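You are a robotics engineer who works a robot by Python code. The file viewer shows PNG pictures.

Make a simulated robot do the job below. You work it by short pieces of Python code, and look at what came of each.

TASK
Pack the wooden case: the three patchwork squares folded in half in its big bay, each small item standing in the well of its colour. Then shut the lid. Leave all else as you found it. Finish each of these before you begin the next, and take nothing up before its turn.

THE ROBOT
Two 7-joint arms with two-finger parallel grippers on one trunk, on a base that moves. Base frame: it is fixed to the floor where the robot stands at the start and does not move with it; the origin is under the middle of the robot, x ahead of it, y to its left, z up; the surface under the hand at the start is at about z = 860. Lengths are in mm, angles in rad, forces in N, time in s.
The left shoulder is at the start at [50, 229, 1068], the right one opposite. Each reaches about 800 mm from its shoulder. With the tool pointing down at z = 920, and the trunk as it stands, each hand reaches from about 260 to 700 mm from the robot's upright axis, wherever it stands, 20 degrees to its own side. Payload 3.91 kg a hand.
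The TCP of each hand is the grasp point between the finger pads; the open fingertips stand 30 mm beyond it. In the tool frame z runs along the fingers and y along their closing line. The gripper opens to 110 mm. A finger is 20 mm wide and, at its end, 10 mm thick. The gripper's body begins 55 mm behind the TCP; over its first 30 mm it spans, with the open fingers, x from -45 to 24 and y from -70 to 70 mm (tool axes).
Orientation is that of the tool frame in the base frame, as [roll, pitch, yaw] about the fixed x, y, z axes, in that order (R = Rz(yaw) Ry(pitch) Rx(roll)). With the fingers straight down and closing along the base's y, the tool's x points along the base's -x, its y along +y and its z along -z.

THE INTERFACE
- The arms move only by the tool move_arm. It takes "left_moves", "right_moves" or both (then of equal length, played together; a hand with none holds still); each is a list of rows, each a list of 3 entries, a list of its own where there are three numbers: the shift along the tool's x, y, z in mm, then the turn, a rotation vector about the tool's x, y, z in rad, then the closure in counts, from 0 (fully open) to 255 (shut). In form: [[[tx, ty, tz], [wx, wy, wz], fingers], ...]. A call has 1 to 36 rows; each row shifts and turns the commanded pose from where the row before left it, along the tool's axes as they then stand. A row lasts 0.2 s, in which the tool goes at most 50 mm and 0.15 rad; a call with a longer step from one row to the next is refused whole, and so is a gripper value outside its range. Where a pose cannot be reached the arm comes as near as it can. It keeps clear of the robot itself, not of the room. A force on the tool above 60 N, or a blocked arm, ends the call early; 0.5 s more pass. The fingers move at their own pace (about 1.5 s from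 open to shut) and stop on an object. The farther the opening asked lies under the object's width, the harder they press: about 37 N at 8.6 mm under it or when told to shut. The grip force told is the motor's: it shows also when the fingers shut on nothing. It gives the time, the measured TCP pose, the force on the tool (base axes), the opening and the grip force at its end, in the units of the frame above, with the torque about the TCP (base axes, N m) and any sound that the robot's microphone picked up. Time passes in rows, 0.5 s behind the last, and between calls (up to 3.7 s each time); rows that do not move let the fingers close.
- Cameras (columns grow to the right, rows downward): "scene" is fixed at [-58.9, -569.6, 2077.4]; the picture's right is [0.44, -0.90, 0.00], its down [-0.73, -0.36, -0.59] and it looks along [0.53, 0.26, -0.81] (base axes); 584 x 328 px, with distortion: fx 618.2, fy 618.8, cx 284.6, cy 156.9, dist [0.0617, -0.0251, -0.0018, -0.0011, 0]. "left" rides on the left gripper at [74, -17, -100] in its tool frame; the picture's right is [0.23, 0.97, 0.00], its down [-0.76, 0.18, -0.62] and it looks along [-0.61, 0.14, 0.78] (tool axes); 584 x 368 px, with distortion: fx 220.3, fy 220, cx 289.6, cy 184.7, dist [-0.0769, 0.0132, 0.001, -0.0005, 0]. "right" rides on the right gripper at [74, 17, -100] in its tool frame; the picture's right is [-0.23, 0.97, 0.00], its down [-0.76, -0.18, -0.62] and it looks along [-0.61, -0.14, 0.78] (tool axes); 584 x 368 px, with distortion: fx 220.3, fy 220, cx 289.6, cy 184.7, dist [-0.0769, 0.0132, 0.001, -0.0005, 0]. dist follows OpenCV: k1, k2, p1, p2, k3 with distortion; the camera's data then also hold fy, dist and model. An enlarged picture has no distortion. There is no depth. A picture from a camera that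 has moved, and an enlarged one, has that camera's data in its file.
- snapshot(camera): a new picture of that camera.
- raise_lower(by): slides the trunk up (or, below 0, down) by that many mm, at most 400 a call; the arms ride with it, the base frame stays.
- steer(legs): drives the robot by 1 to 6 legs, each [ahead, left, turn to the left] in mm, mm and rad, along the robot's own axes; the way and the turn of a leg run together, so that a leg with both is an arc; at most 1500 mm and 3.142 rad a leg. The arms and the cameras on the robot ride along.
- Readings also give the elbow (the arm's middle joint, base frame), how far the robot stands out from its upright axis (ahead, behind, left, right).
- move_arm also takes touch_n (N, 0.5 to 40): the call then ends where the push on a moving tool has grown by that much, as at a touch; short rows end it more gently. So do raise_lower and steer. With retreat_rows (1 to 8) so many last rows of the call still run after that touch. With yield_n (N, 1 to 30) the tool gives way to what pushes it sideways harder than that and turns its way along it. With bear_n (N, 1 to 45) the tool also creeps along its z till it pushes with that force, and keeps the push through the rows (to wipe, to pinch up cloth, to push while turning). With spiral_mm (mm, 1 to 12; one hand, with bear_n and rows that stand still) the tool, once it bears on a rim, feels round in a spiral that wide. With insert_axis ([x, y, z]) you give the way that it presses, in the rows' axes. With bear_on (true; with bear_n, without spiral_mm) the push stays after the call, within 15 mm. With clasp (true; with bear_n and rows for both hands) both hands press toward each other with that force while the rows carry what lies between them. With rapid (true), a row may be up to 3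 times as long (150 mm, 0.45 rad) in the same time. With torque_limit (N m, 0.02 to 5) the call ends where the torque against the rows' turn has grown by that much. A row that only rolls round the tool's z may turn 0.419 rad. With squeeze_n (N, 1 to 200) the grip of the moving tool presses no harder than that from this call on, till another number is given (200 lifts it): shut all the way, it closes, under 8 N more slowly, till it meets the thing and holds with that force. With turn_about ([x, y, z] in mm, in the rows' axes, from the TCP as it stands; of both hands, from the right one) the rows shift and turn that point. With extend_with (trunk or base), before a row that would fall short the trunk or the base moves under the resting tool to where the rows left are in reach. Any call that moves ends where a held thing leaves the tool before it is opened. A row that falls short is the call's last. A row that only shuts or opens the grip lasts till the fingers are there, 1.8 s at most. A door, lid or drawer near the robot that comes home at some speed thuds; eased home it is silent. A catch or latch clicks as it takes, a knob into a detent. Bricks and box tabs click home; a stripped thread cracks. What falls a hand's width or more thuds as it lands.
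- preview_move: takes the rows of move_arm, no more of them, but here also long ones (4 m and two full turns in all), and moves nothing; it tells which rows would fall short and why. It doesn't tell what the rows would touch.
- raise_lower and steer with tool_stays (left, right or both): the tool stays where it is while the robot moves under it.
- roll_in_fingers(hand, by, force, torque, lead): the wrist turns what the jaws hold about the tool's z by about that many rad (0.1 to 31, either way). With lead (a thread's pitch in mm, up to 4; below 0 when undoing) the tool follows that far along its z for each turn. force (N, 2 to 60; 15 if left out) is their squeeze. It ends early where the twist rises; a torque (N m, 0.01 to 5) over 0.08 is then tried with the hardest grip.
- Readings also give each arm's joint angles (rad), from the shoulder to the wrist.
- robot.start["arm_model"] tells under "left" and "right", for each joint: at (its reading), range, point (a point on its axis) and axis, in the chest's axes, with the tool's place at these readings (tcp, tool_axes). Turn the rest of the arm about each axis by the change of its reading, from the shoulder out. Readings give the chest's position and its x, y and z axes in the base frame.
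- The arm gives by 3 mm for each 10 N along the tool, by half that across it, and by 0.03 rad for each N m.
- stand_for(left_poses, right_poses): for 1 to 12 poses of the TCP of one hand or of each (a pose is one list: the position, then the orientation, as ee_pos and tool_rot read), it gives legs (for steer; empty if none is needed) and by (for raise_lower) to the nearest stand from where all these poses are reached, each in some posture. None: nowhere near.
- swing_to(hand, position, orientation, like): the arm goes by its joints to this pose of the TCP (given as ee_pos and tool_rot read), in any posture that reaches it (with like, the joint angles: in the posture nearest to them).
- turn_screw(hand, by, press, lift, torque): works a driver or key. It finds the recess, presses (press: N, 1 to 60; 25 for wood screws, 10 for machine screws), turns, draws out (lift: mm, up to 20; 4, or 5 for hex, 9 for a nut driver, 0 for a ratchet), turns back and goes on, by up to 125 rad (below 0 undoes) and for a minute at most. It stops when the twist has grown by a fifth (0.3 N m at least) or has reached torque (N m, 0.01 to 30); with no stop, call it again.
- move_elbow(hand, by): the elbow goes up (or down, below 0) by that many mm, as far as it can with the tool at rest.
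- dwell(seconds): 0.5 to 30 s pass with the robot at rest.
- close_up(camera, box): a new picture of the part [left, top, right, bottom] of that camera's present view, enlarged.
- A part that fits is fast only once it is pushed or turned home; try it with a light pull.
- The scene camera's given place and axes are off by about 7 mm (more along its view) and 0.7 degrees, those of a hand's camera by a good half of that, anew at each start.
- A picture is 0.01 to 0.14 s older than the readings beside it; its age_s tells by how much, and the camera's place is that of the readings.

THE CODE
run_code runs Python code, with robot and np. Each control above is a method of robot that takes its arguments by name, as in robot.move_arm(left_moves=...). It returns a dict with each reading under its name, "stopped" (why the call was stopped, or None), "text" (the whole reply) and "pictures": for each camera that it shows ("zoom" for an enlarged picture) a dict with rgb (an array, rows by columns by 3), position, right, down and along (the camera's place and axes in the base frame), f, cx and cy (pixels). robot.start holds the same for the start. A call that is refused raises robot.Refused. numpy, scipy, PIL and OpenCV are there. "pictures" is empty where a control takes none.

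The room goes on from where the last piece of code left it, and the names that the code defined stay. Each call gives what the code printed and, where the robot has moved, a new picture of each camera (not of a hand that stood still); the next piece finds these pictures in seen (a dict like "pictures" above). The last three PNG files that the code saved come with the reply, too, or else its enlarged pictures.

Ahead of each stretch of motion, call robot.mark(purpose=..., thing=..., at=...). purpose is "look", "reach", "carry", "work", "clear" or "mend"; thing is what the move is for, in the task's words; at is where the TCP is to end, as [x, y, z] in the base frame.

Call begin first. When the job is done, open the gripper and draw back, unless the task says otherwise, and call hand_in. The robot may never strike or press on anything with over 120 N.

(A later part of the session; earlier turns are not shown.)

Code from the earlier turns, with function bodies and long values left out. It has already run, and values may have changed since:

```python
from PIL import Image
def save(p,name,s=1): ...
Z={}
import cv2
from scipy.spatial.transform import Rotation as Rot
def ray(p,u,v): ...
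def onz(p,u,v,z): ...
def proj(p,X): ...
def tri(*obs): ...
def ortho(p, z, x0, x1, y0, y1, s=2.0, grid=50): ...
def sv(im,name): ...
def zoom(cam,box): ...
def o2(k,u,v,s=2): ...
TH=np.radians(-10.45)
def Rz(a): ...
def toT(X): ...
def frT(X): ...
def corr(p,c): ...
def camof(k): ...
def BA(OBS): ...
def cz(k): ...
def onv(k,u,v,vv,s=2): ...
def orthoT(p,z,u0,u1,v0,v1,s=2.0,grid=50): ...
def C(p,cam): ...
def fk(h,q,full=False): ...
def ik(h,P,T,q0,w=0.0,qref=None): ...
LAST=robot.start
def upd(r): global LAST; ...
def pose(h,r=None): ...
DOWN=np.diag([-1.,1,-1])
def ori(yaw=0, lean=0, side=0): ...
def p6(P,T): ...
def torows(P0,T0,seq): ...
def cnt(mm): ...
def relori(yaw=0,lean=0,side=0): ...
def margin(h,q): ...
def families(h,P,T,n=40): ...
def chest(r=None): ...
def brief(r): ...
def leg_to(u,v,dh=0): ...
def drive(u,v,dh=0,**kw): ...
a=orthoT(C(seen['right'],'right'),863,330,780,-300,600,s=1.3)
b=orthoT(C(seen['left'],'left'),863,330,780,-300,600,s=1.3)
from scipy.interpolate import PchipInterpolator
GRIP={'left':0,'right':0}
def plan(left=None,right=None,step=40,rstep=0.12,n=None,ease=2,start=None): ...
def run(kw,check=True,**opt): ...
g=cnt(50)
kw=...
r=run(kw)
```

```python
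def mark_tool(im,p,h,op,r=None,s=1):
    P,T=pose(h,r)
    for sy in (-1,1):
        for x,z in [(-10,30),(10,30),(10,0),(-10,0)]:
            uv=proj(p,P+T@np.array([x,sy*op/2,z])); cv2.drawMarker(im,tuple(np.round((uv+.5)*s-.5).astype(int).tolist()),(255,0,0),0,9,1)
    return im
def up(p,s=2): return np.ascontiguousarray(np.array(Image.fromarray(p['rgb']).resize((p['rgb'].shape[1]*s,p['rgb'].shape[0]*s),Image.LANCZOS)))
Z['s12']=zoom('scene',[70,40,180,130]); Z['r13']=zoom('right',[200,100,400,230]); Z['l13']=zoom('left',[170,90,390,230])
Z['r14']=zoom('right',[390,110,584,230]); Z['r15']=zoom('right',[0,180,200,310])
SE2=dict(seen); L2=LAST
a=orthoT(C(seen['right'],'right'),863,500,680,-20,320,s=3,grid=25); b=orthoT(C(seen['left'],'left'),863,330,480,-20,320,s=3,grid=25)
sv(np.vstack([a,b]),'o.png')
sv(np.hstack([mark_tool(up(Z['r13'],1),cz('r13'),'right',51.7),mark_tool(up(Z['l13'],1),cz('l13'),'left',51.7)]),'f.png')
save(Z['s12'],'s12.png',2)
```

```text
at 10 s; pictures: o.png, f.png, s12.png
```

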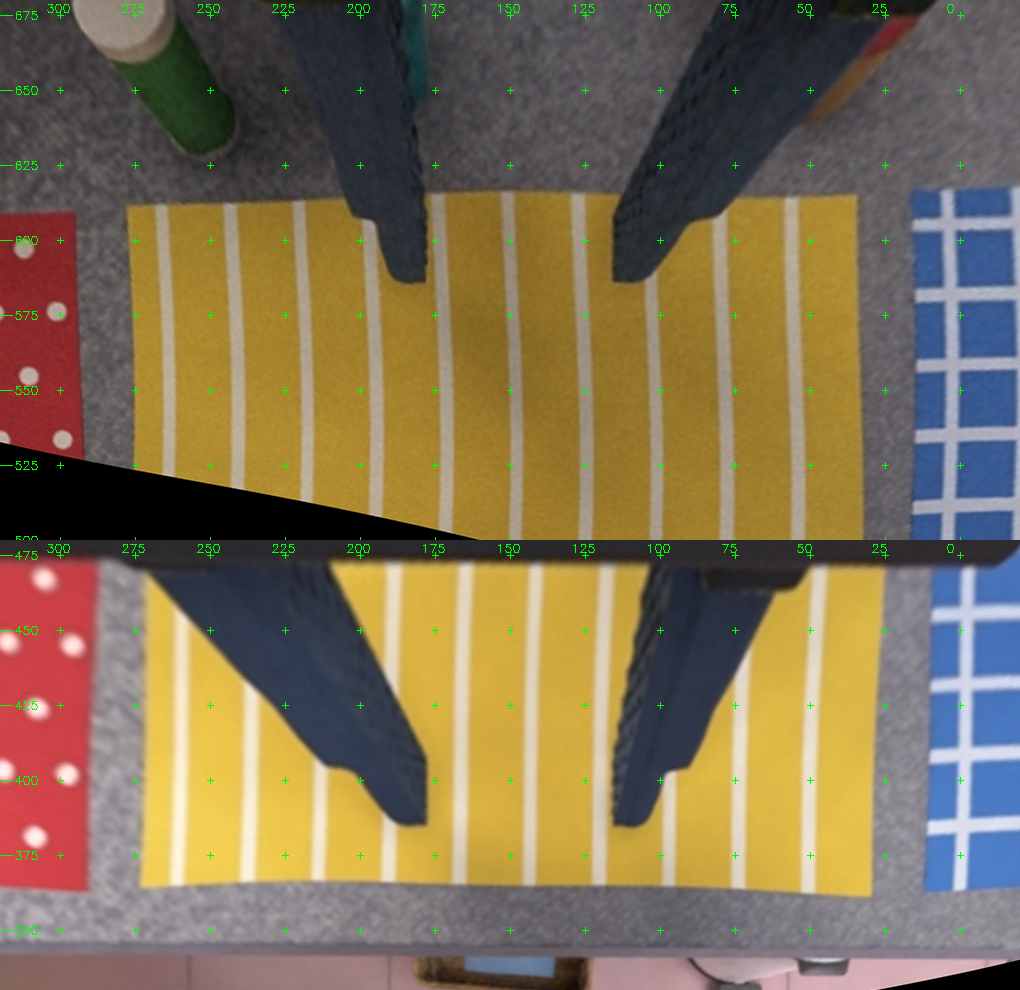

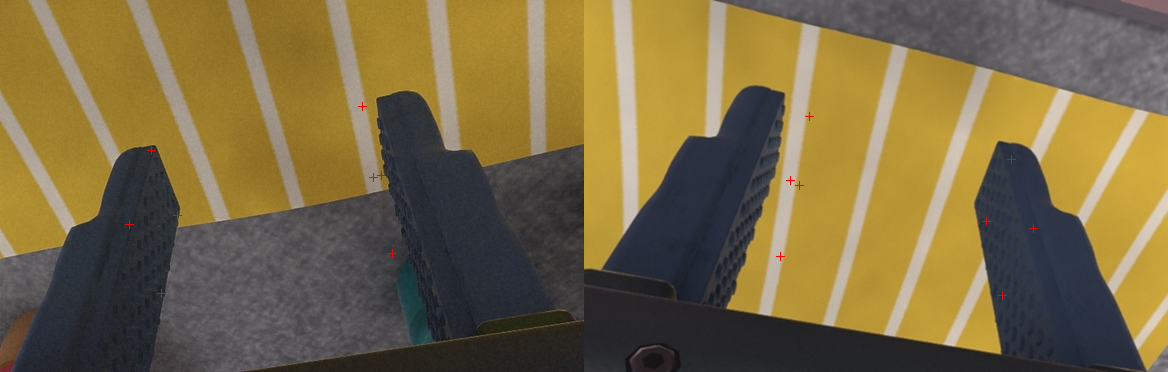

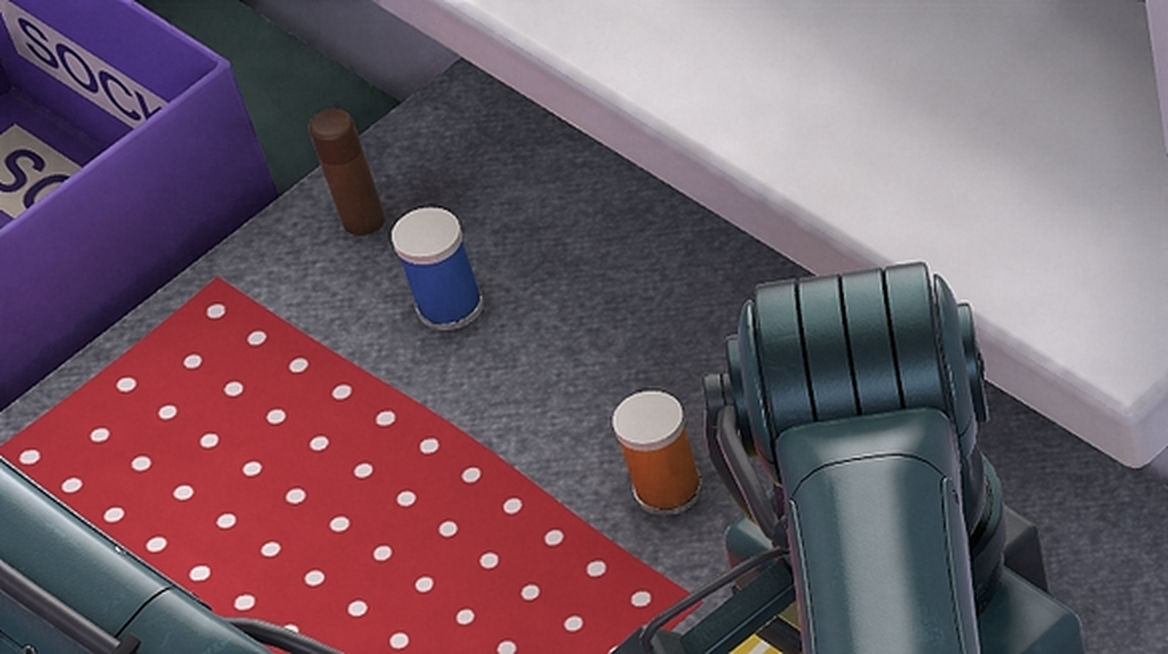

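```python
kw=plan(left=[([390,155.8,898],ori(),g)],right=[([588,153.7,898],ori(),g)],n=3,ease=1)
r=run(kw)
def still(g,n): return [[[0,0,0],[0,0,0],int(round(g))] for _ in range(n)]
robot.mark(purpose='work',thing='yellow patchwork square: pinch its midline',at=list(frT([588,153.7,892])))
r=run(dict(left_moves=still(g,5),right_moves=still(g,5)),check=False,bear_n=6)
r=run(dict(left_moves=still(255,2),right_moves=still(255,2)),check=False,bear_n=6)
print(r['text'])
```

```text
rows 3
t 10.8 stopped None base [ 22.7 190.8] -0.32 chest z 1067.8
  left T [390.6 155.8 897.8] rot [-0.2 -0.3 -0.4] F [-0.3 -0.3 -0.1] open 51.7 grip 0.0 q [2.2, 0.02, -2.14, 1.79, 2.18, -0.99, 1.39]
  right T [588.5 154.  898.1] rot [-0.2  0.1 -0.1] F [-0.1 -0.   0. ] open 51.7 grip 0.1 q [1.71, 0.13, -1.77, 1.01, -1.35, 1.5, -2.28]
  * left joints allow a turn about the tool's z of [4.538, -2.094]
  * right joints allow a turn about the tool's z of [5.411, -0.698]
rows 5
t 12.5 stopped None base [ 22.7 190.7] -0.32 chest z 1067.9
  left T [390.6 156.6 891. ] rot [-0.1 -0.3 -0.2] F [1.4 1.6 7.3] open 48.8 grip 1.4 q [2.19, 0.01, -2.15, 1.79, 2.17, -0.97, 1.4]
  right T [588.5 152.4 889.6] rot [-0.4 -0.1 -0.4] F [-0.4 -3.1  7.8] open 48.2 grip 1.6 q [1.7, 0.13, -1.78, 1.01, -1.36, 1.48, -2.27]
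  * left_mean force [0.3, 0.62, 3.54]
  * right_mean force [0.02, -0.52, 3.1]
  * left joints allow a turn about the tool's z of [4.538, -2.094]
  * right joints allow a turn about the tool's z of [5.411, -0.698]
rows 2
t 17.9 stopped None base [ 22.7 190.7] -0.32 chest z 1067.8
  left T [390.1 155.6 891. ] rot [-0.2 -0.2 -0.2] F [0.2 1.3 7.2] open 2.0 grip 9.4 q [2.19, 0.02, -2.15, 1.79, 2.16, -0.98, 1.4]
  right T [588.1 152.8 889.6] rot [-0.1  0.  -0.6] F [-0.4 -2.5  5. ] open 2.0 grip 10.4 q [1.7, 0.13, -1.78, 1.02, -1.36, 1.48, -2.27]
  * left_mean force [0.67, 0.97, 4.87]
  * right_mean force [-1.28, -2.5, 5.67]
  * left joints allow a turn about the tool's z of [4.538, -2.094]
  * right joints allow a turn about the tool's z of [5.411, -0.698]
t: 17.9
left_ee_pos: [411.9, 82.3, 891.0]
left_tool_rot: [-3.138, 0.004, 2.955]
left_force: [0.4, 1.2, 7.2]
left_mean force: [0.67, 0.97, 4.87]
left_torque: [0.05, 0.02, 0.0]
left_opening: 2.0
left_finger_force: 9.4
left_joint angles: [2.187, 0.016, -2.15, 1.792, 2.162, -0.979, 1.401]
left_elbow: [399.0, 339.0, 1238.2]
right_ee_pos: [606.1, 43.6, 889.6]
right_tool_rot: [-3.14, 0.0, 2.948]
right_force: [-0.9, -2.4, 5.0]
right_mean force: [-1.28, -2.5, 5.67]
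right_torque: [-0.17, 0.01, -0.02]
right_opening: 2.0
right_finger_force: 10.4
right_joint angles: [1.698, 0.131, -1.777, 1.016, -1.363, 1.48, -2.269]
right_elbow: [362.0, -128.9, 1102.9]
left joints allow a turn about the tool's z of: [4.538, -2.094]
right joints allow a turn about the tool's z of: [5.411, -0.698]
trunk travel left (down, up): [-288.0, 215.0]
robot x, y, heading: [56.9, 183.4, -0.188]
stands out: [620.0, 300.0, 300.0, 320.0]
chest position: [55.0, 182.1, 1067.8]
chest axes: [[0.9832, -0.1823, 0.0009], [0.1823, 0.9832, 0.0001], [-0.0009, 0.0001, 1.0]]
at 18 s; pictures: scene, right, left
```

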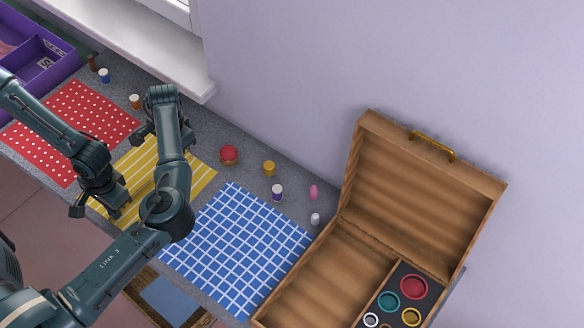

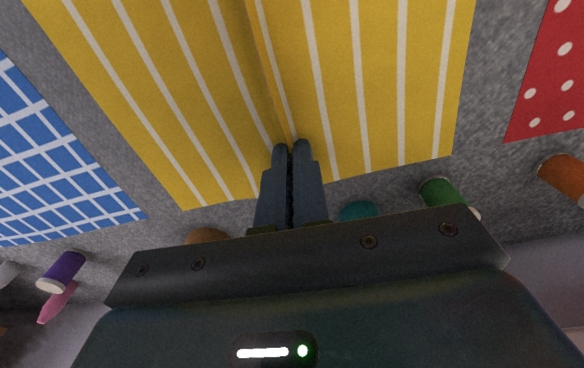

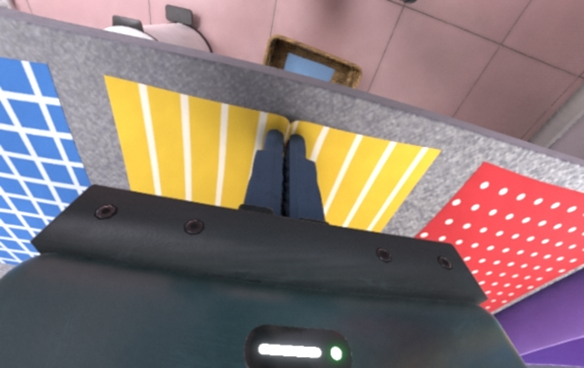

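```python
a=orthoT(C(seen['right'],'right'),860,500,680,-20,320,s=3,grid=25); b=orthoT(C(seen['left'],'left'),862,330,480,-20,320,s=3,grid=25)
sv(np.vstack([a,b]),'o.png')
Z['r16']=zoom('right',[230,90,350,190]); Z['l16']=zoom('left',[230,90,350,190]); L3=LAST
sv(np.hstack([Z['r16']['rgb'],Z['l16']['rgb']]),'f.png')
print(robot.dwell.__doc__)
```

```text
None
at 18 s; pictures: o.png, f.png
```

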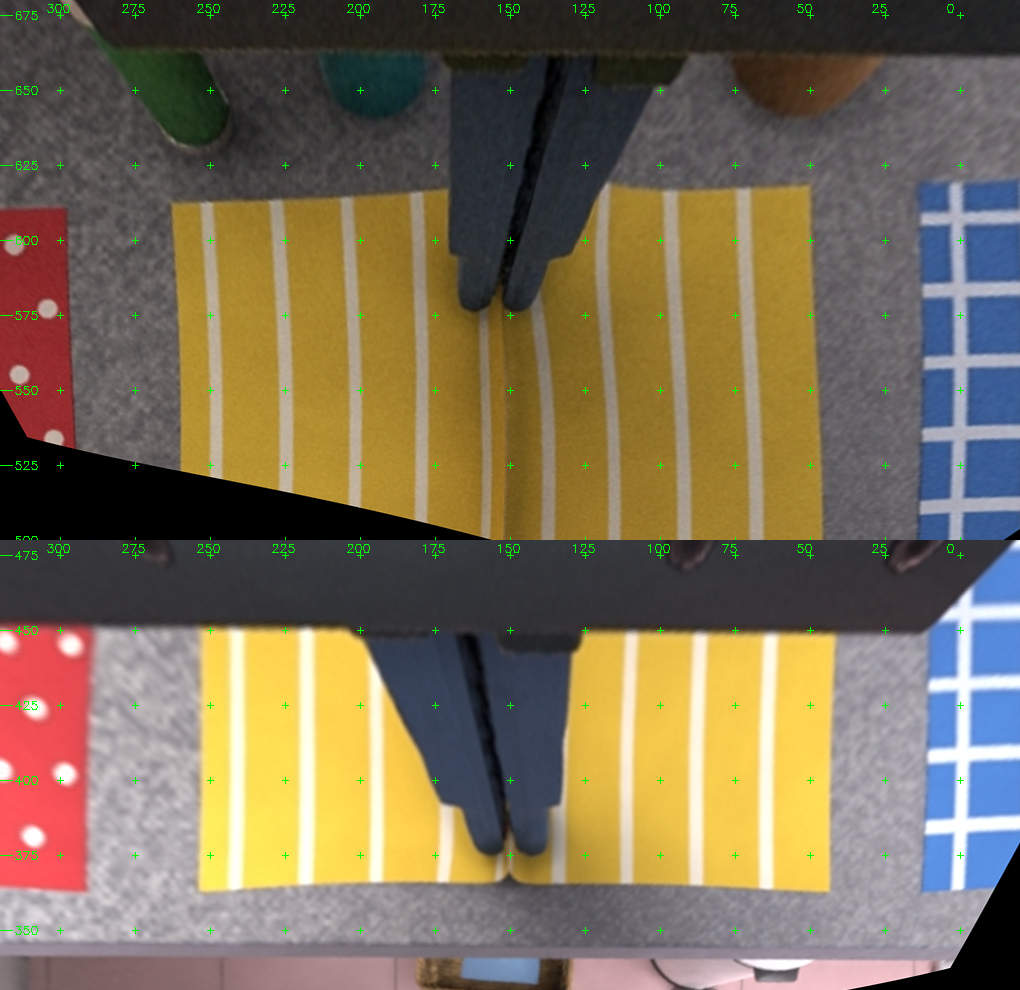

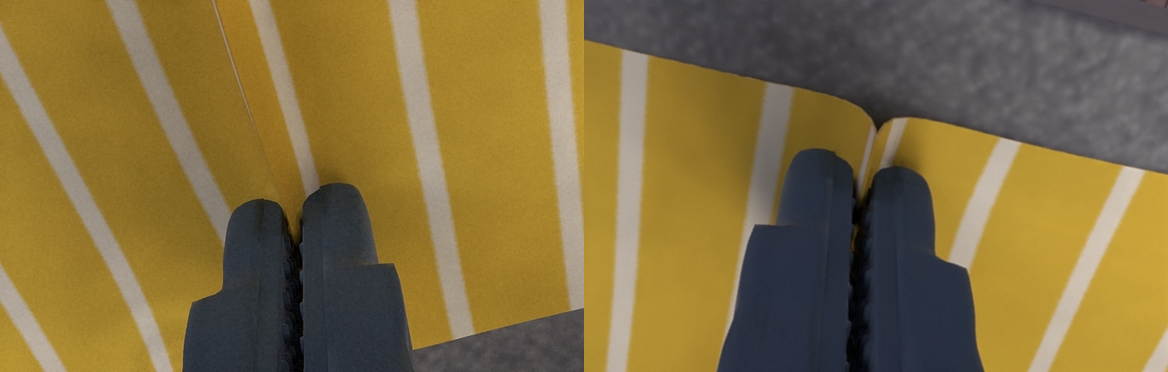

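```python
robot.mark(purpose='work',thing='yellow patchwork square: fold it in half by lifting its midline',at=list(frT([588,110,1068])))
kw=plan(left=[([390,155.5,1000],ori(),255),([392,113,1068],ori(),255)],right=[([588,153,1000],ori(),255),([590,110,1068],ori(),255)],step=22)
r=run(kw)
Z['s17']=zoom('scene',[50,80,250,250])
```

```text
rows 11
t 20.6 stopped None base [ 22.7 190.8] -0.32 chest z 1068.1
  left T [ 393.1  113.3 1065. ] rot [ 0.1  0.1 -0.2] F [-0.3  0.1  0.1] open 2.0 grip 8.8 q [2.37, -0.02, -1.9, 1.46, 2.42, -1.42, 1.26]
  right T [ 591.2  109.9 1064.6] rot [0.2 0.3 0.2] F [ 0.  -0.1 -0.2] open 2.0 grip 10.6 q [1.95, 0.15, -1.66, 0.84, -1.26, 1.8, -2.43]
  * left joints allow a turn about the tool's z of [4.538, -1.92]
  * right joints allow a turn about the tool's z of [5.585, -0.524]
at 21 s; pictures: scene, right, left, 056_zoom.png
```

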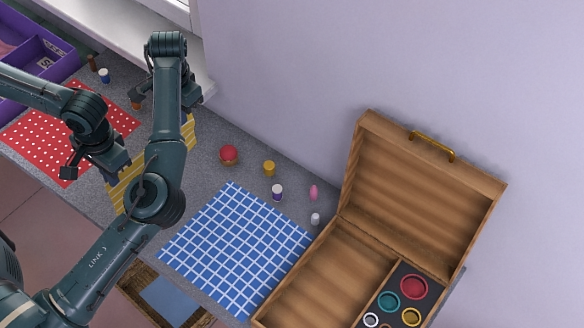

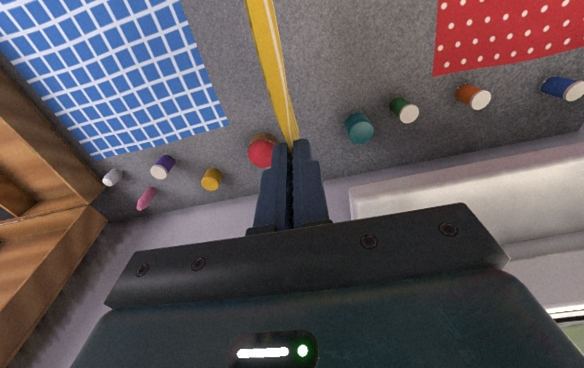

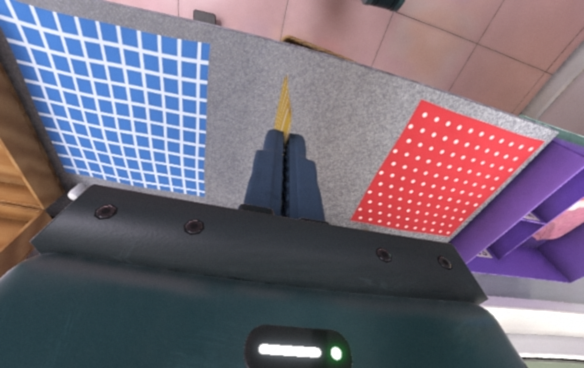

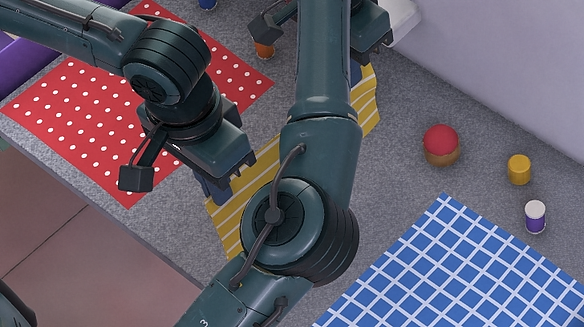

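```python
Z['r17']=zoom('right',[330,70,584,170]); Z['r18']=zoom('right',[85,120,290,230]); L4=LAST; SE4=dict(seen)
robot.mark(purpose='carry',thing='yellow patchwork square to the big bay',at=list(frT([610,-305,905])))
r=drive(35,-312)
Z['s18']=zoom('scene',[230,150,450,328])
```

```text
t 26.0 stopped None base [  31.5 -314.2] -0.49 chest z 1068.2
  left T [ 401.7 -395.  1065.2] rot [ 0.1  0.1 -0.9] F [-0.3 -0.3 -0.1] open 2.0 grip 8.9 q [2.37, -0.02, -1.9, 1.46, 2.42, -1.42, 1.26]
  right T [ 599.4 -400.1 1064.8] rot [ 0.2  0.3 -0.5] F [ 0.1 -0.2  0.2] open 2.0 grip 10.0 q [1.95, 0.15, -1.66, 0.84, -1.26, 1.8, -2.43]
at 26 s; pictures: scene, right, left, 058_zoom.png, 059_zoom.png, 061_zoom.png
```

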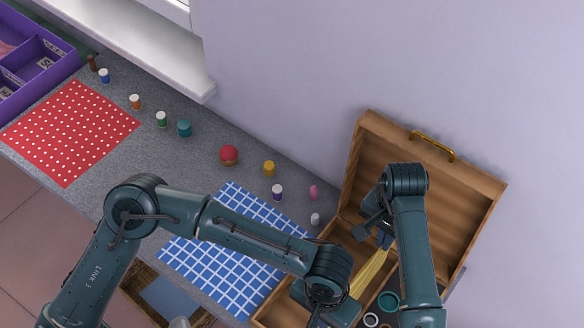

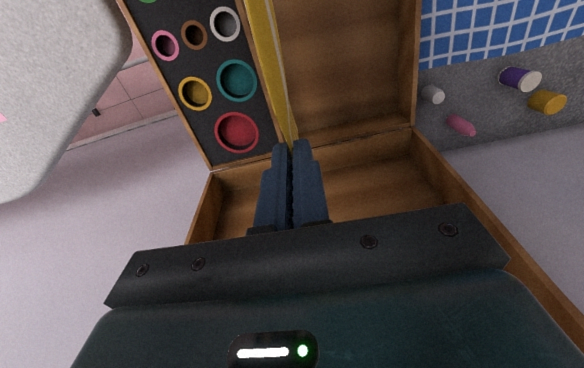

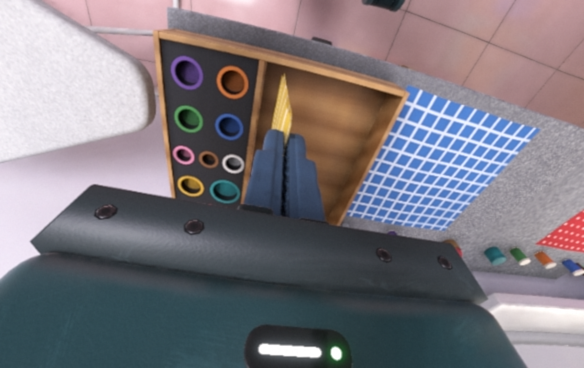

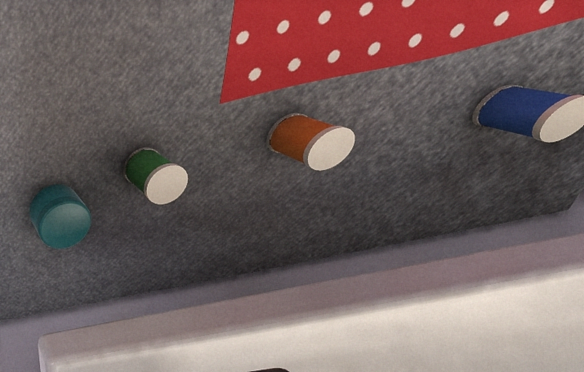

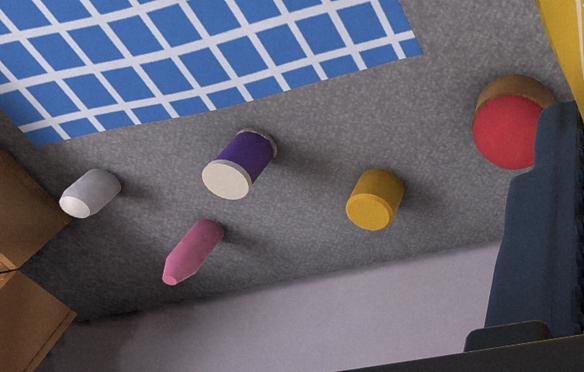

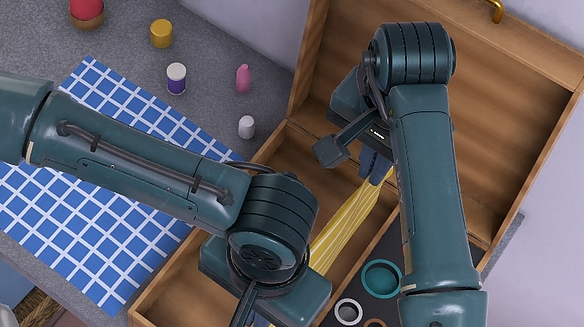

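```python
Z['r19']=zoom('right',[125,0,315,175]); Z['r20']=zoom('right',[290,40,500,190]); Z['l19']=zoom('left',[145,20,300,205]); Z['l20']=zoom('left',[240,30,430,230])
Z['l21']=zoom('left',[160,45,260,125]); Z['l22']=zoom('left',[160,125,260,205]); Z['r21']=zoom('right',[140,0,265,80]); Z['r22']=zoom('right',[165,55,275,165])
Z['s19']=zoom('scene',[75,40,200,145]); Z['s20']=zoom('scene',[205,130,330,235])
L5=LAST; SE5=dict(seen)
a=orthoT(C(seen['right'],'right'),913,480,700,-560,-220,s=3,grid=25); b=orthoT(C(seen['left'],'left'),913,340,560,-560,-220,s=3,grid=25)
sv(np.vstack([a,b]),'o.png')
save(Z['r19'],'r19.png',2); save(Z['l19'],'l19.png',2)
```

```text
at 27 s; pictures: o.png, r19.png, l19.png
```

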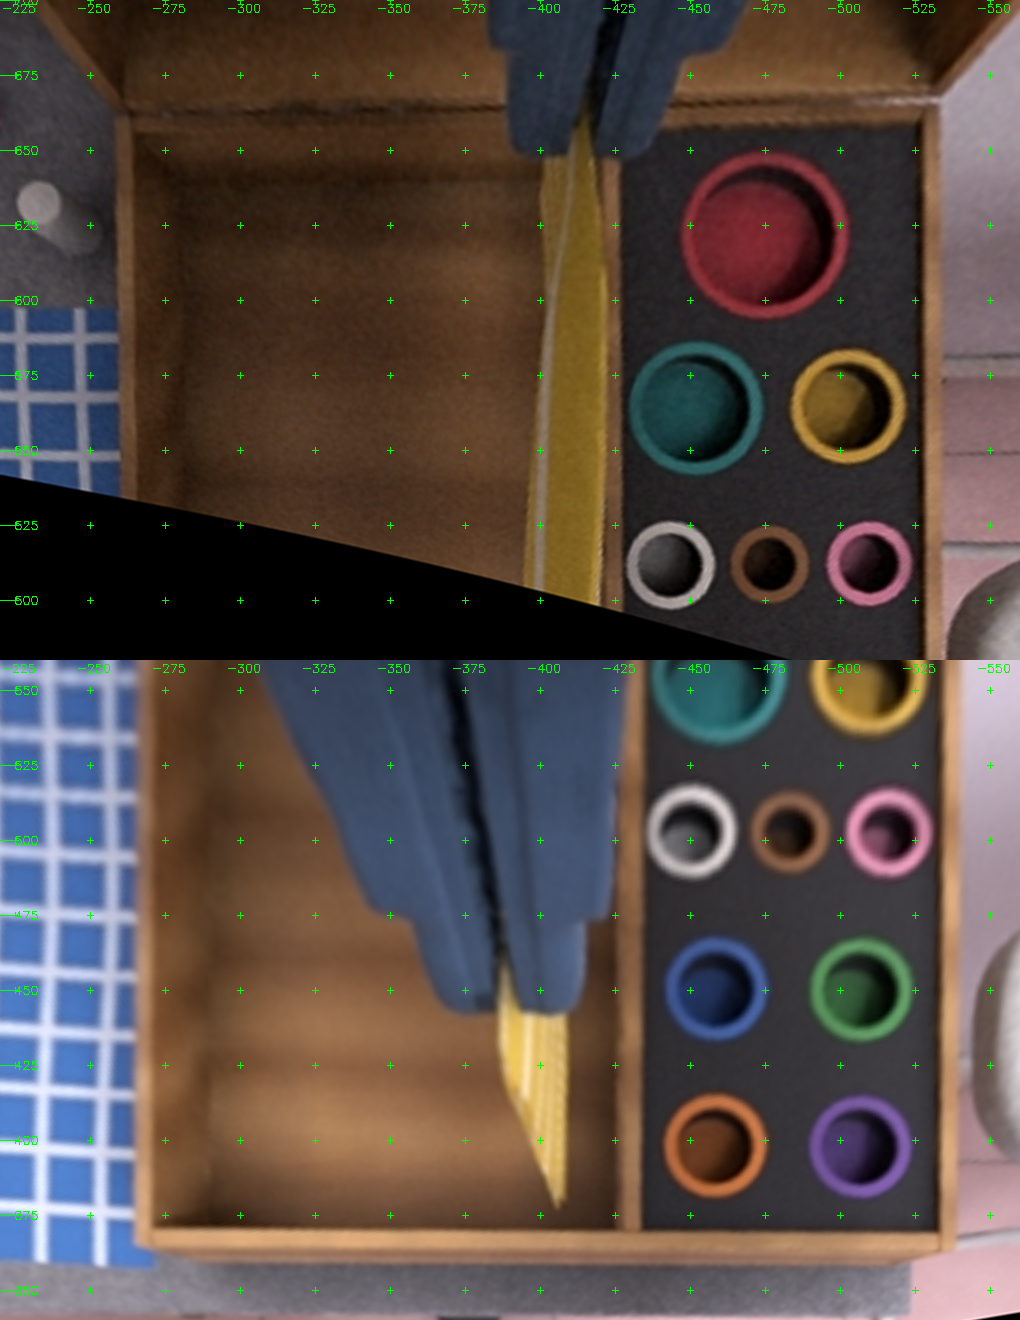

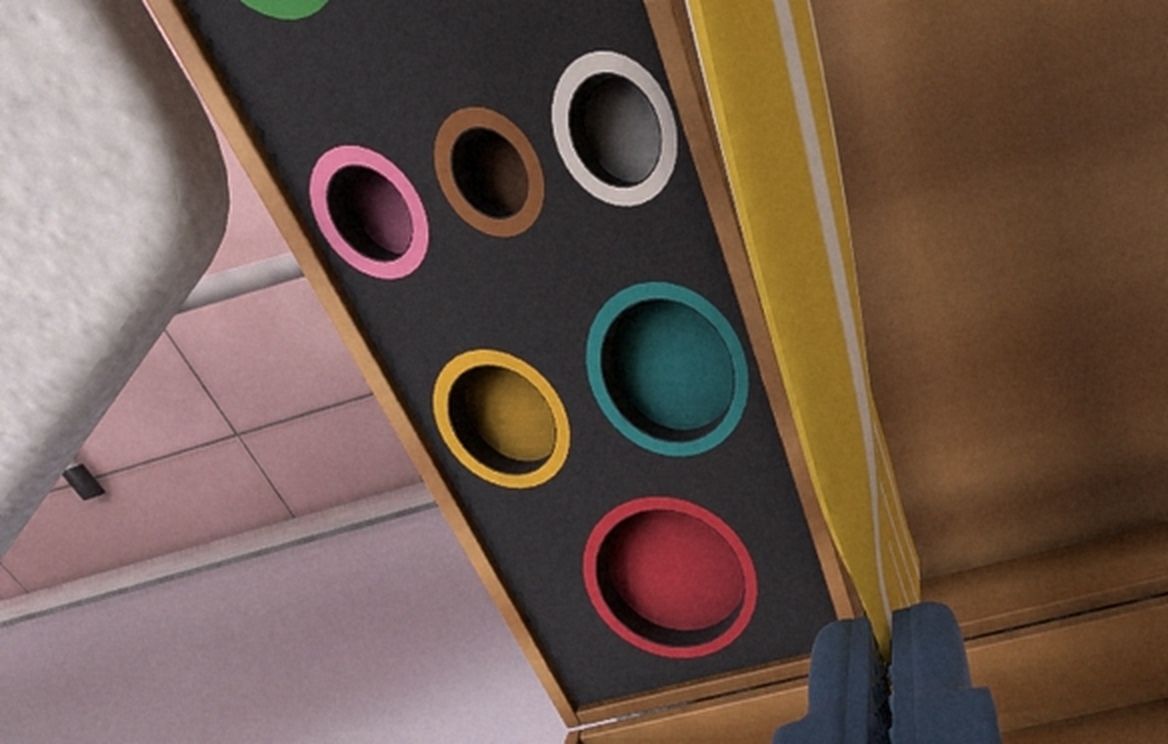

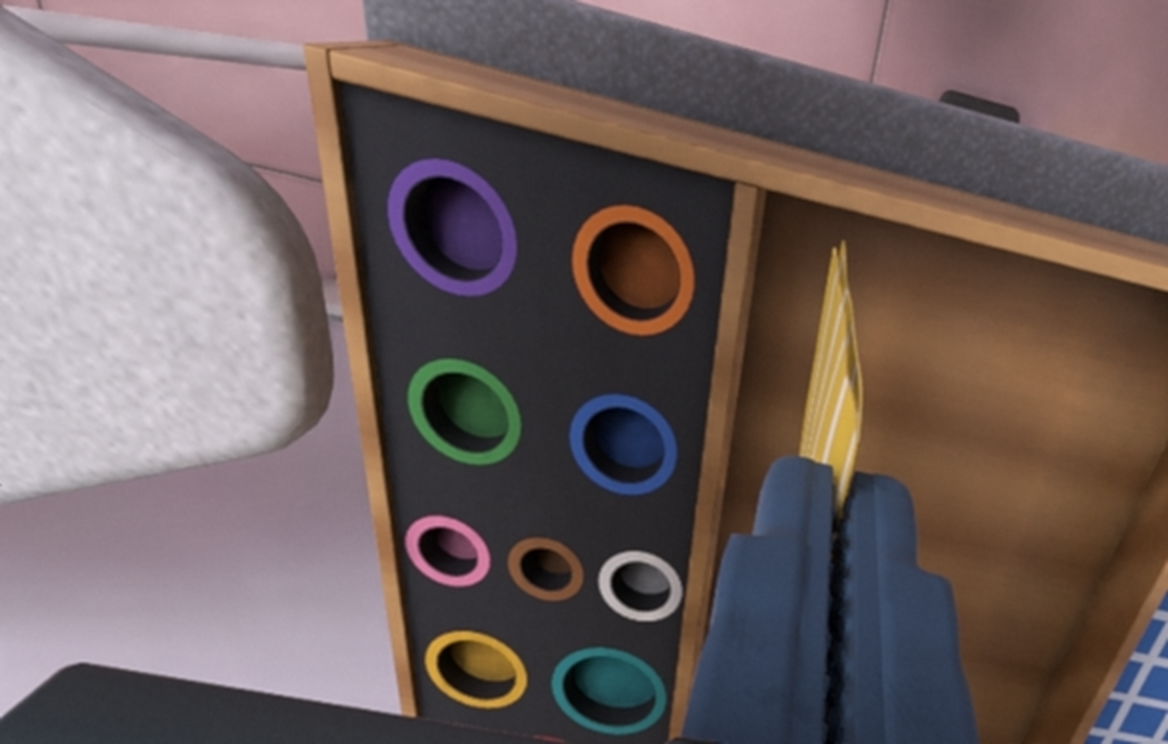

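```python
def tip(u,v,z,T):  # TCP (table frame) for a fingertip point
    return np.array([u,v,z],float)-toT(T[:,2])*30
def laypath(uL,uR,zf,L=105,v0=-413,v1=-309,tilt=-10,dv=(0,0)):
    W=[(v0+3,zf+L+22,0),(v0+2,zf+L+1,0),(v0+24,zf+L-13,.15),(v0+58,zf+L-38,.45),(v0+88,zf+L-70,.8),(v1,zf+10,1)]
    return ([(tip(uL,v+dv[0],z,ori(side=tilt*k)),ori(side=tilt*k),255) for v,z,k in W],
            [(tip(uR,v+dv[1],z,ori(side=tilt*k)),ori(side=tilt*k),255) for v,z,k in W])
l,rr=laypath(412,609.5,871,dv=(2,-1))
kw=plan(left=l,right=rr,step=14)
print(robot.preview_move(**kw)['text'])
r=run(kw)
```

```text
every row is in reach
rows 17
t 31.3 stopped None base [  31.5 -313.8] -0.49 chest z 1069.2
  left T [ 412.1 -301.3  910.9] rot [-9.9  0.  -0.1] F [ 0.  -0.1 -0.2] open 2.0 grip 8.9 q [2.2, 0.3, -2.17, 1.95, 2.12, -0.88, 1.31]
  right T [ 609.7 -303.8  910.5] rot [-9.9 -0.2  0. ] F [ 0.  -0.1  0.2] open 2.0 grip 10.4 q [1.7, -0.22, -1.8, 0.56, -1.42, 1.66, -2.4]
  * left joints allow a turn about the tool's z of [4.363, -2.269]
  * right joints allow a turn about the tool's z of [5.411, -0.524]
at 31 s; pictures: scene, right, left
```

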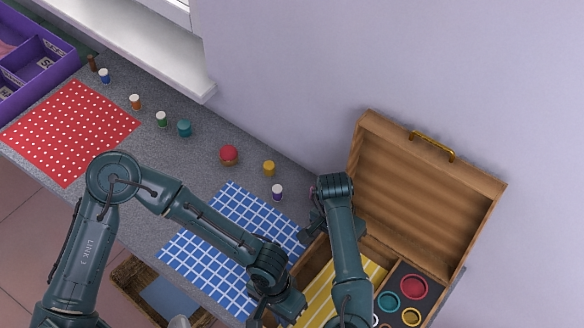

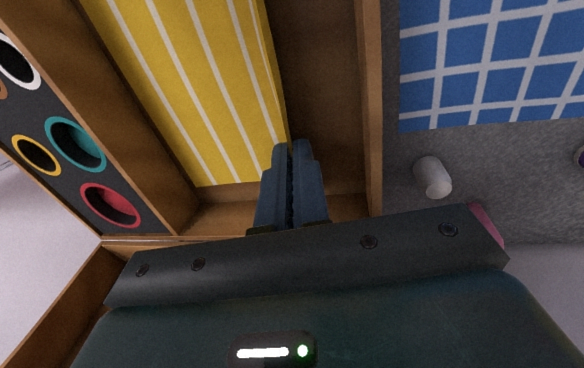

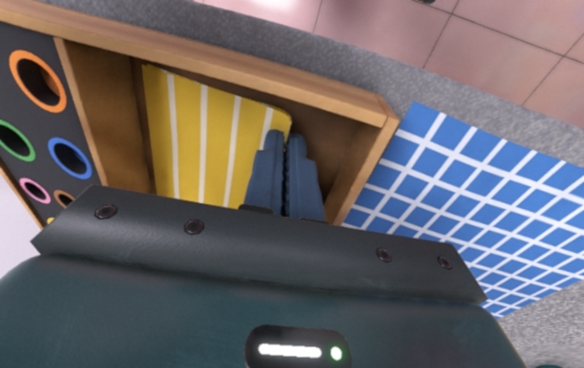

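```python
a=orthoT(C(seen['right'],'right'),868,500,700,-480,-220,s=3,grid=25); b=orthoT(C(seen['left'],'left'),868,330,500,-480,-220,s=3,grid=25)
sv(np.vstack([a,b]),'o.png')
Z['r23']=zoom('right',[150,110,460,240]); Z['l23']=zoom('left',[120,45,400,200]); L6=LAST
save(Z['r23'],'r23.png',2); save(Z['l23'],'l23.png',2)
```

```text
at 31 s; pictures: o.png, r23.png, l23.png
```

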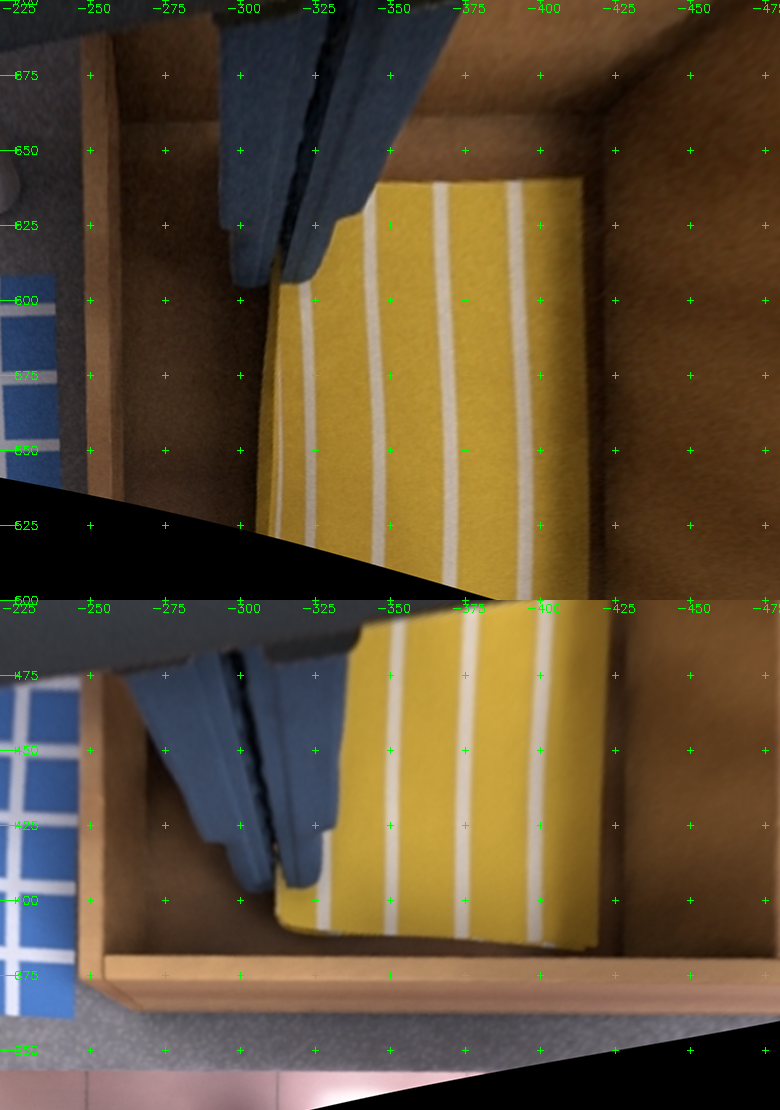

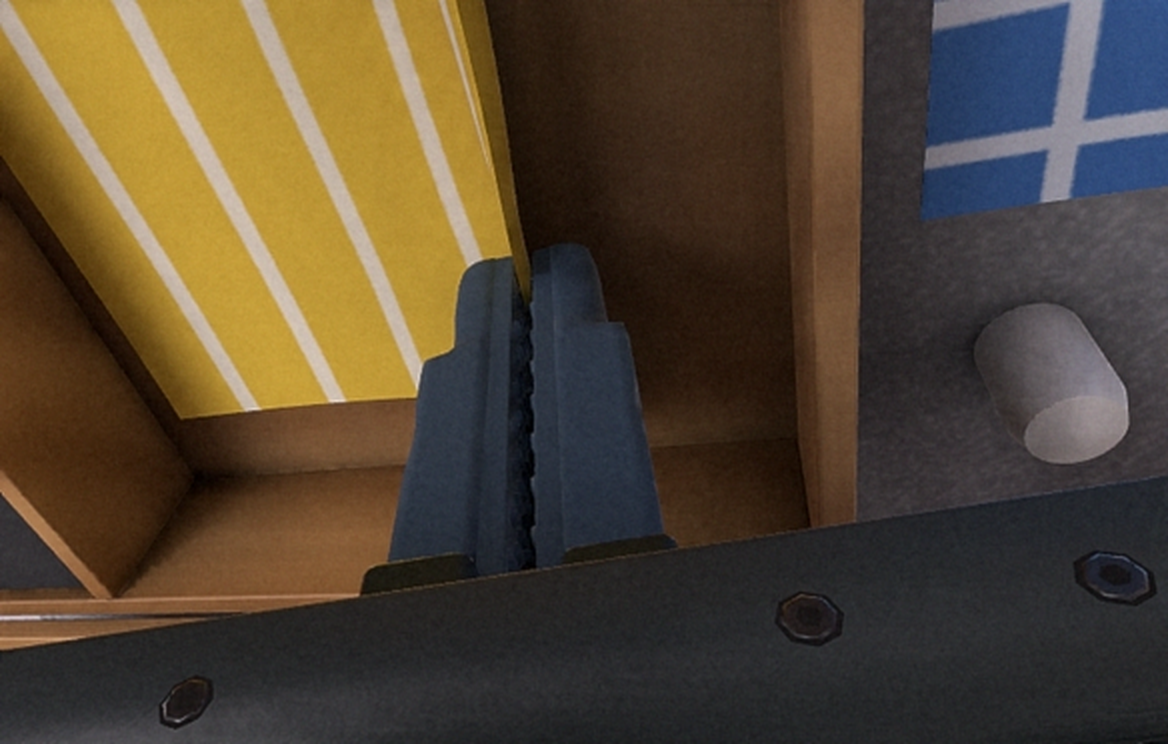

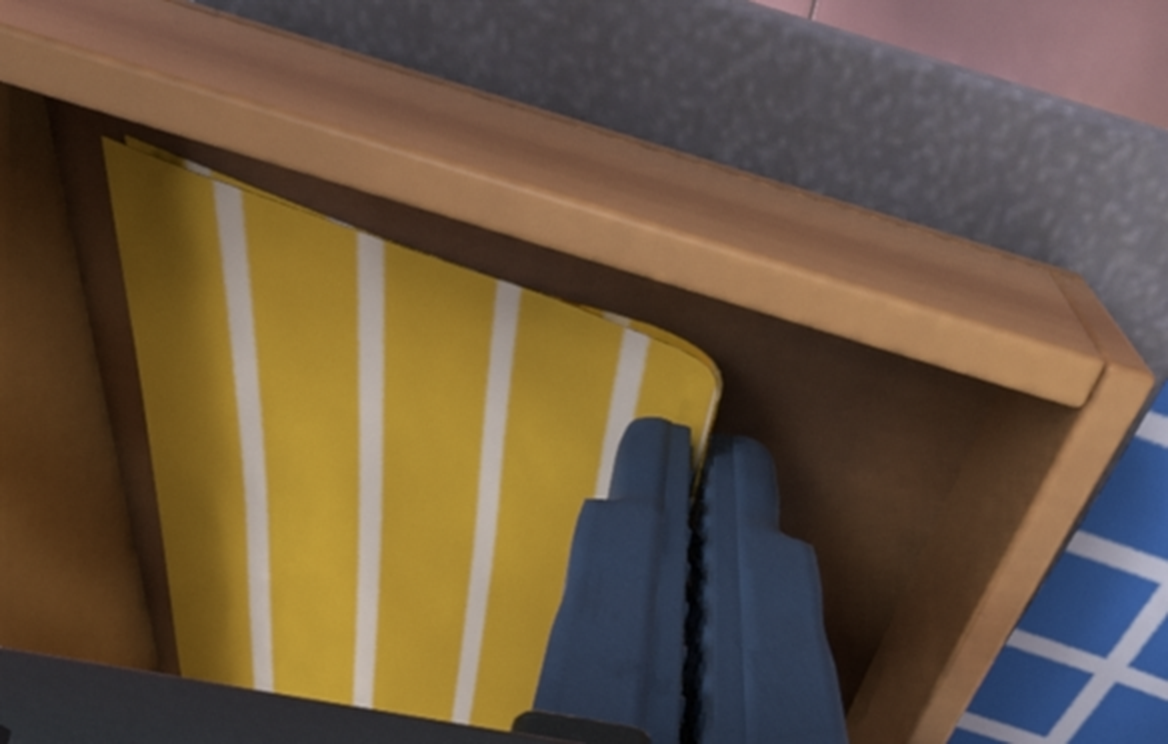

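```python
robot.mark(purpose='clear',thing='yellow patchwork square',at=list(frT([595,-345,990])))
def release_up(uL=397,uR=592,vend=-350,zend=990,gend=cnt(50)):
    g1=cnt(18); out={}
    W={}
    for h,u in (('left',uL),('right',uR)):
        P,T=pose(h); p=toT(P); ax=-toT(T[:,2]); GRIP[h]=g1
        W[h]=[(p+ax*30,T,g1),(p+ax*52+[(u-p[0])*.3,-8,0],T,g1),([u,vend,zend],ori(),gend)]
    kw=plan(**W,step=22)
    for k in kw: kw[k]=still(g1,2)+kw[k]
    return run(kw)
r=release_up()
a=orthoT(C(seen['right'],'right'),868,500,700,-480,-220,s=3,grid=25); b=orthoT(C(seen['left'],'left'),868,330,500,-480,-220,s=3,grid=25)
sv(np.vstack([a,b]),'o.png')
```

```text
rows 10
t 34.1 stopped None base [  31.5 -313.8] -0.49 chest z 1067.8
  left T [ 396.7 -350.2  989.4] rot [-0.3 -0.   0.2] F [-0.1  0.1  0. ] open 50.2 grip 0.2 q [2.33, 0.1, -2.01, 1.74, 2.32, -1.2, 1.34]
  right T [ 592.3 -350.2  990.4] rot [-0.2  0.1  0.2] F [-0.3 -0.3  0.1] open 50.4 grip 0.0 q [1.83, 0.1, -1.67, 0.95, -1.32, 1.67, -2.31]
  * left joints allow a turn about the tool's z of [4.538, -1.92]
  * right joints allow a turn about the tool's z of [5.411, -0.698]
at 34 s; pictures: scene, right, left, o.png
```

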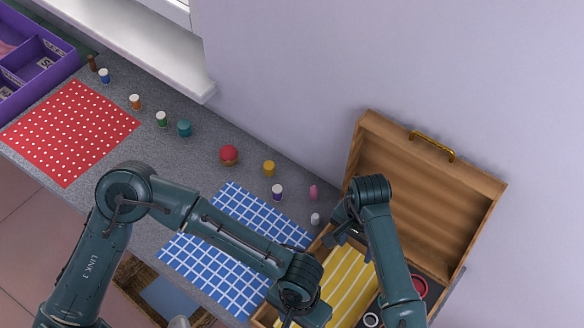

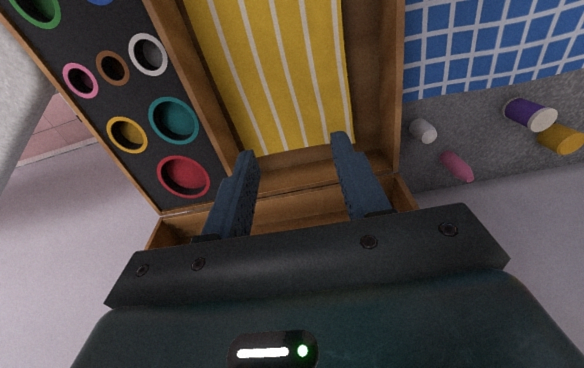

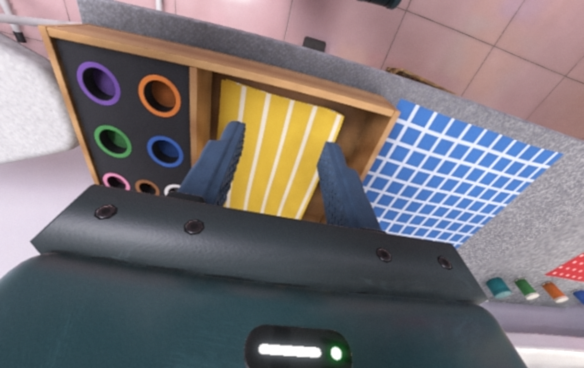

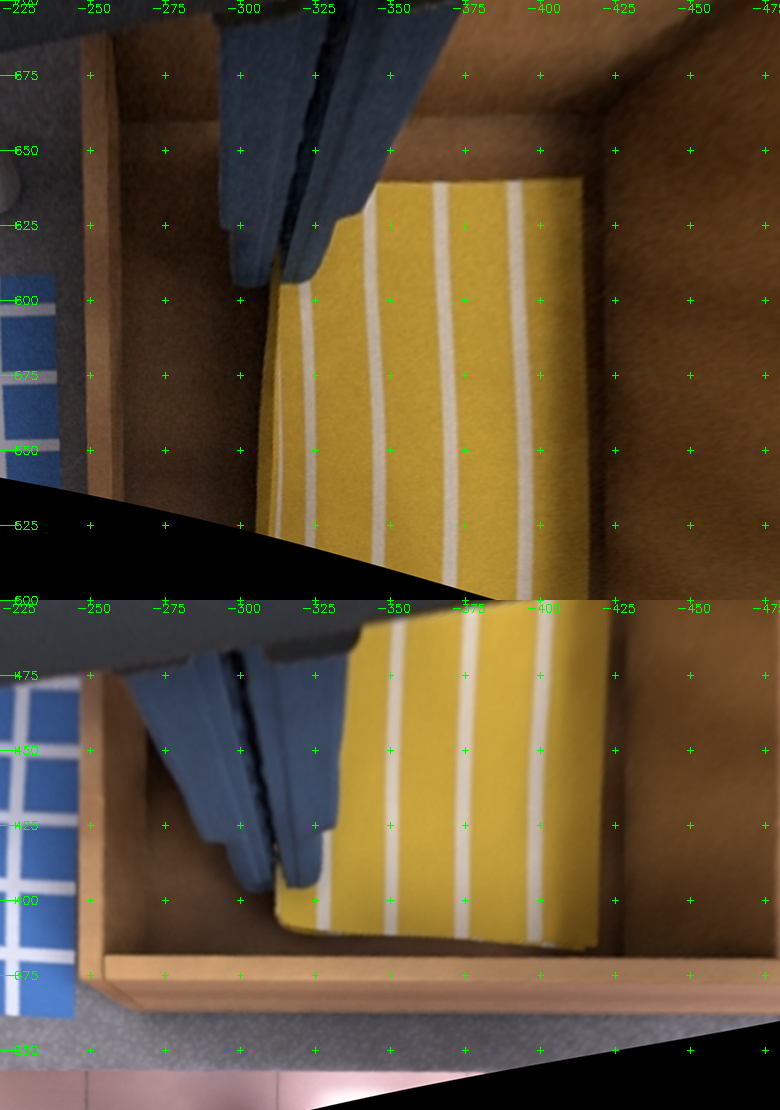

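```python
a=orthoT(C(seen['right'],'right'),868,500,700,-480,-220,s=3,grid=25); b=orthoT(C(seen['left'],'left'),868,330,500,-480,-220,s=3,grid=25)
sv(np.vstack([a,b]),'o.png')
Z['r24']=zoom('right',[45,20,235,215]); Z['l24']=zoom('left',[35,15,225,205]); Z['r25']=zoom('right',[385,80,584,200]); L7=LAST; SE7=dict(seen)
Z['l25']=zoom('left',[205,65,365,165]);Z['r26']=zoom('right',[210,80,420,200])
sv(np.hstack([Z['r26']['rgb'],Z['l25']['rgb']]),'f.png')
```

```text
at 34 s; pictures: o.png, f.png
```

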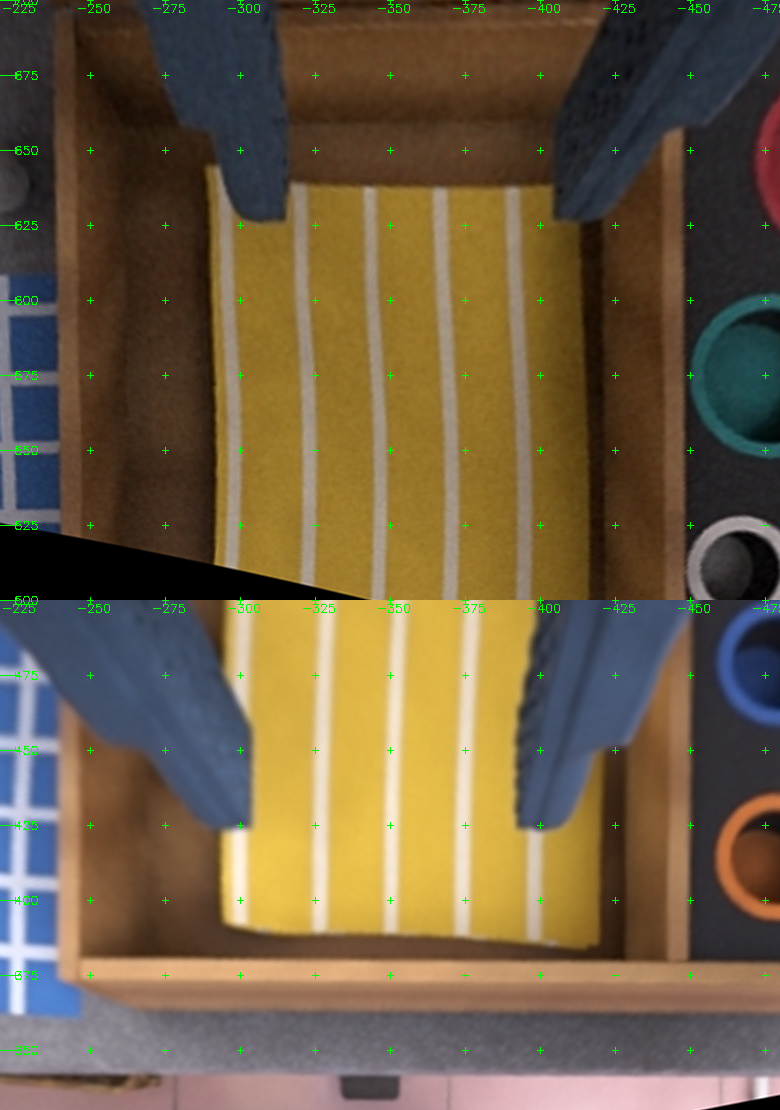

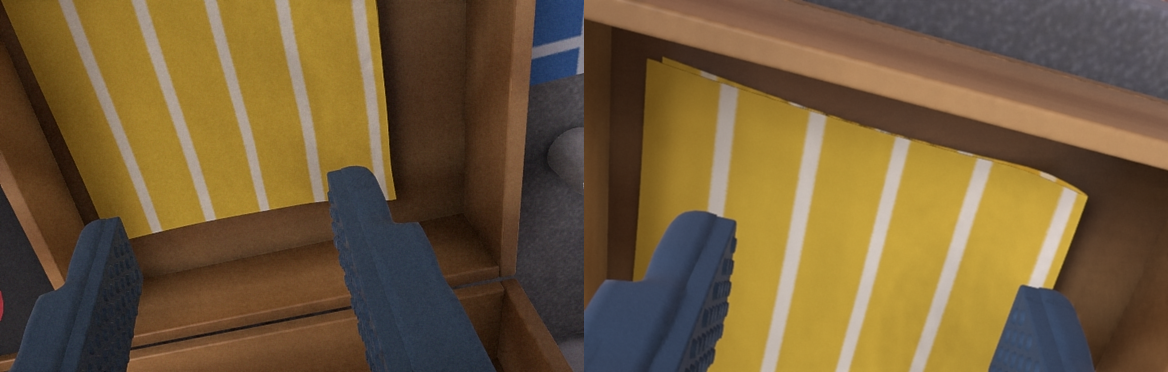

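```python
robot.mark(purpose='reach',thing='blue patchwork square',at=list(frT([588,-111,892])))
r=drive(30,-75)
pp=r['pictures']
```

```text
t 36.8 stopped None base [ 27.5 -84.1] 0.08 chest z 1067.8
  left T [ 396.6 -117.3  989.3] rot [-0.3 -0.1  0.6] F [-0.1  0.2  0. ] open 50.2 grip 0.1 q [2.33, 0.1, -2.01, 1.74, 2.32, -1.2, 1.33]
  right T [ 591.6 -116.   990.3] rot [-0.3  0.1  0.7] F [0. 0. 0.] open 50.4 grip 0.0 q [1.83, 0.1, -1.67, 0.95, -1.32, 1.67, -2.31]
at 37 s; pictures: scene, right, left
```

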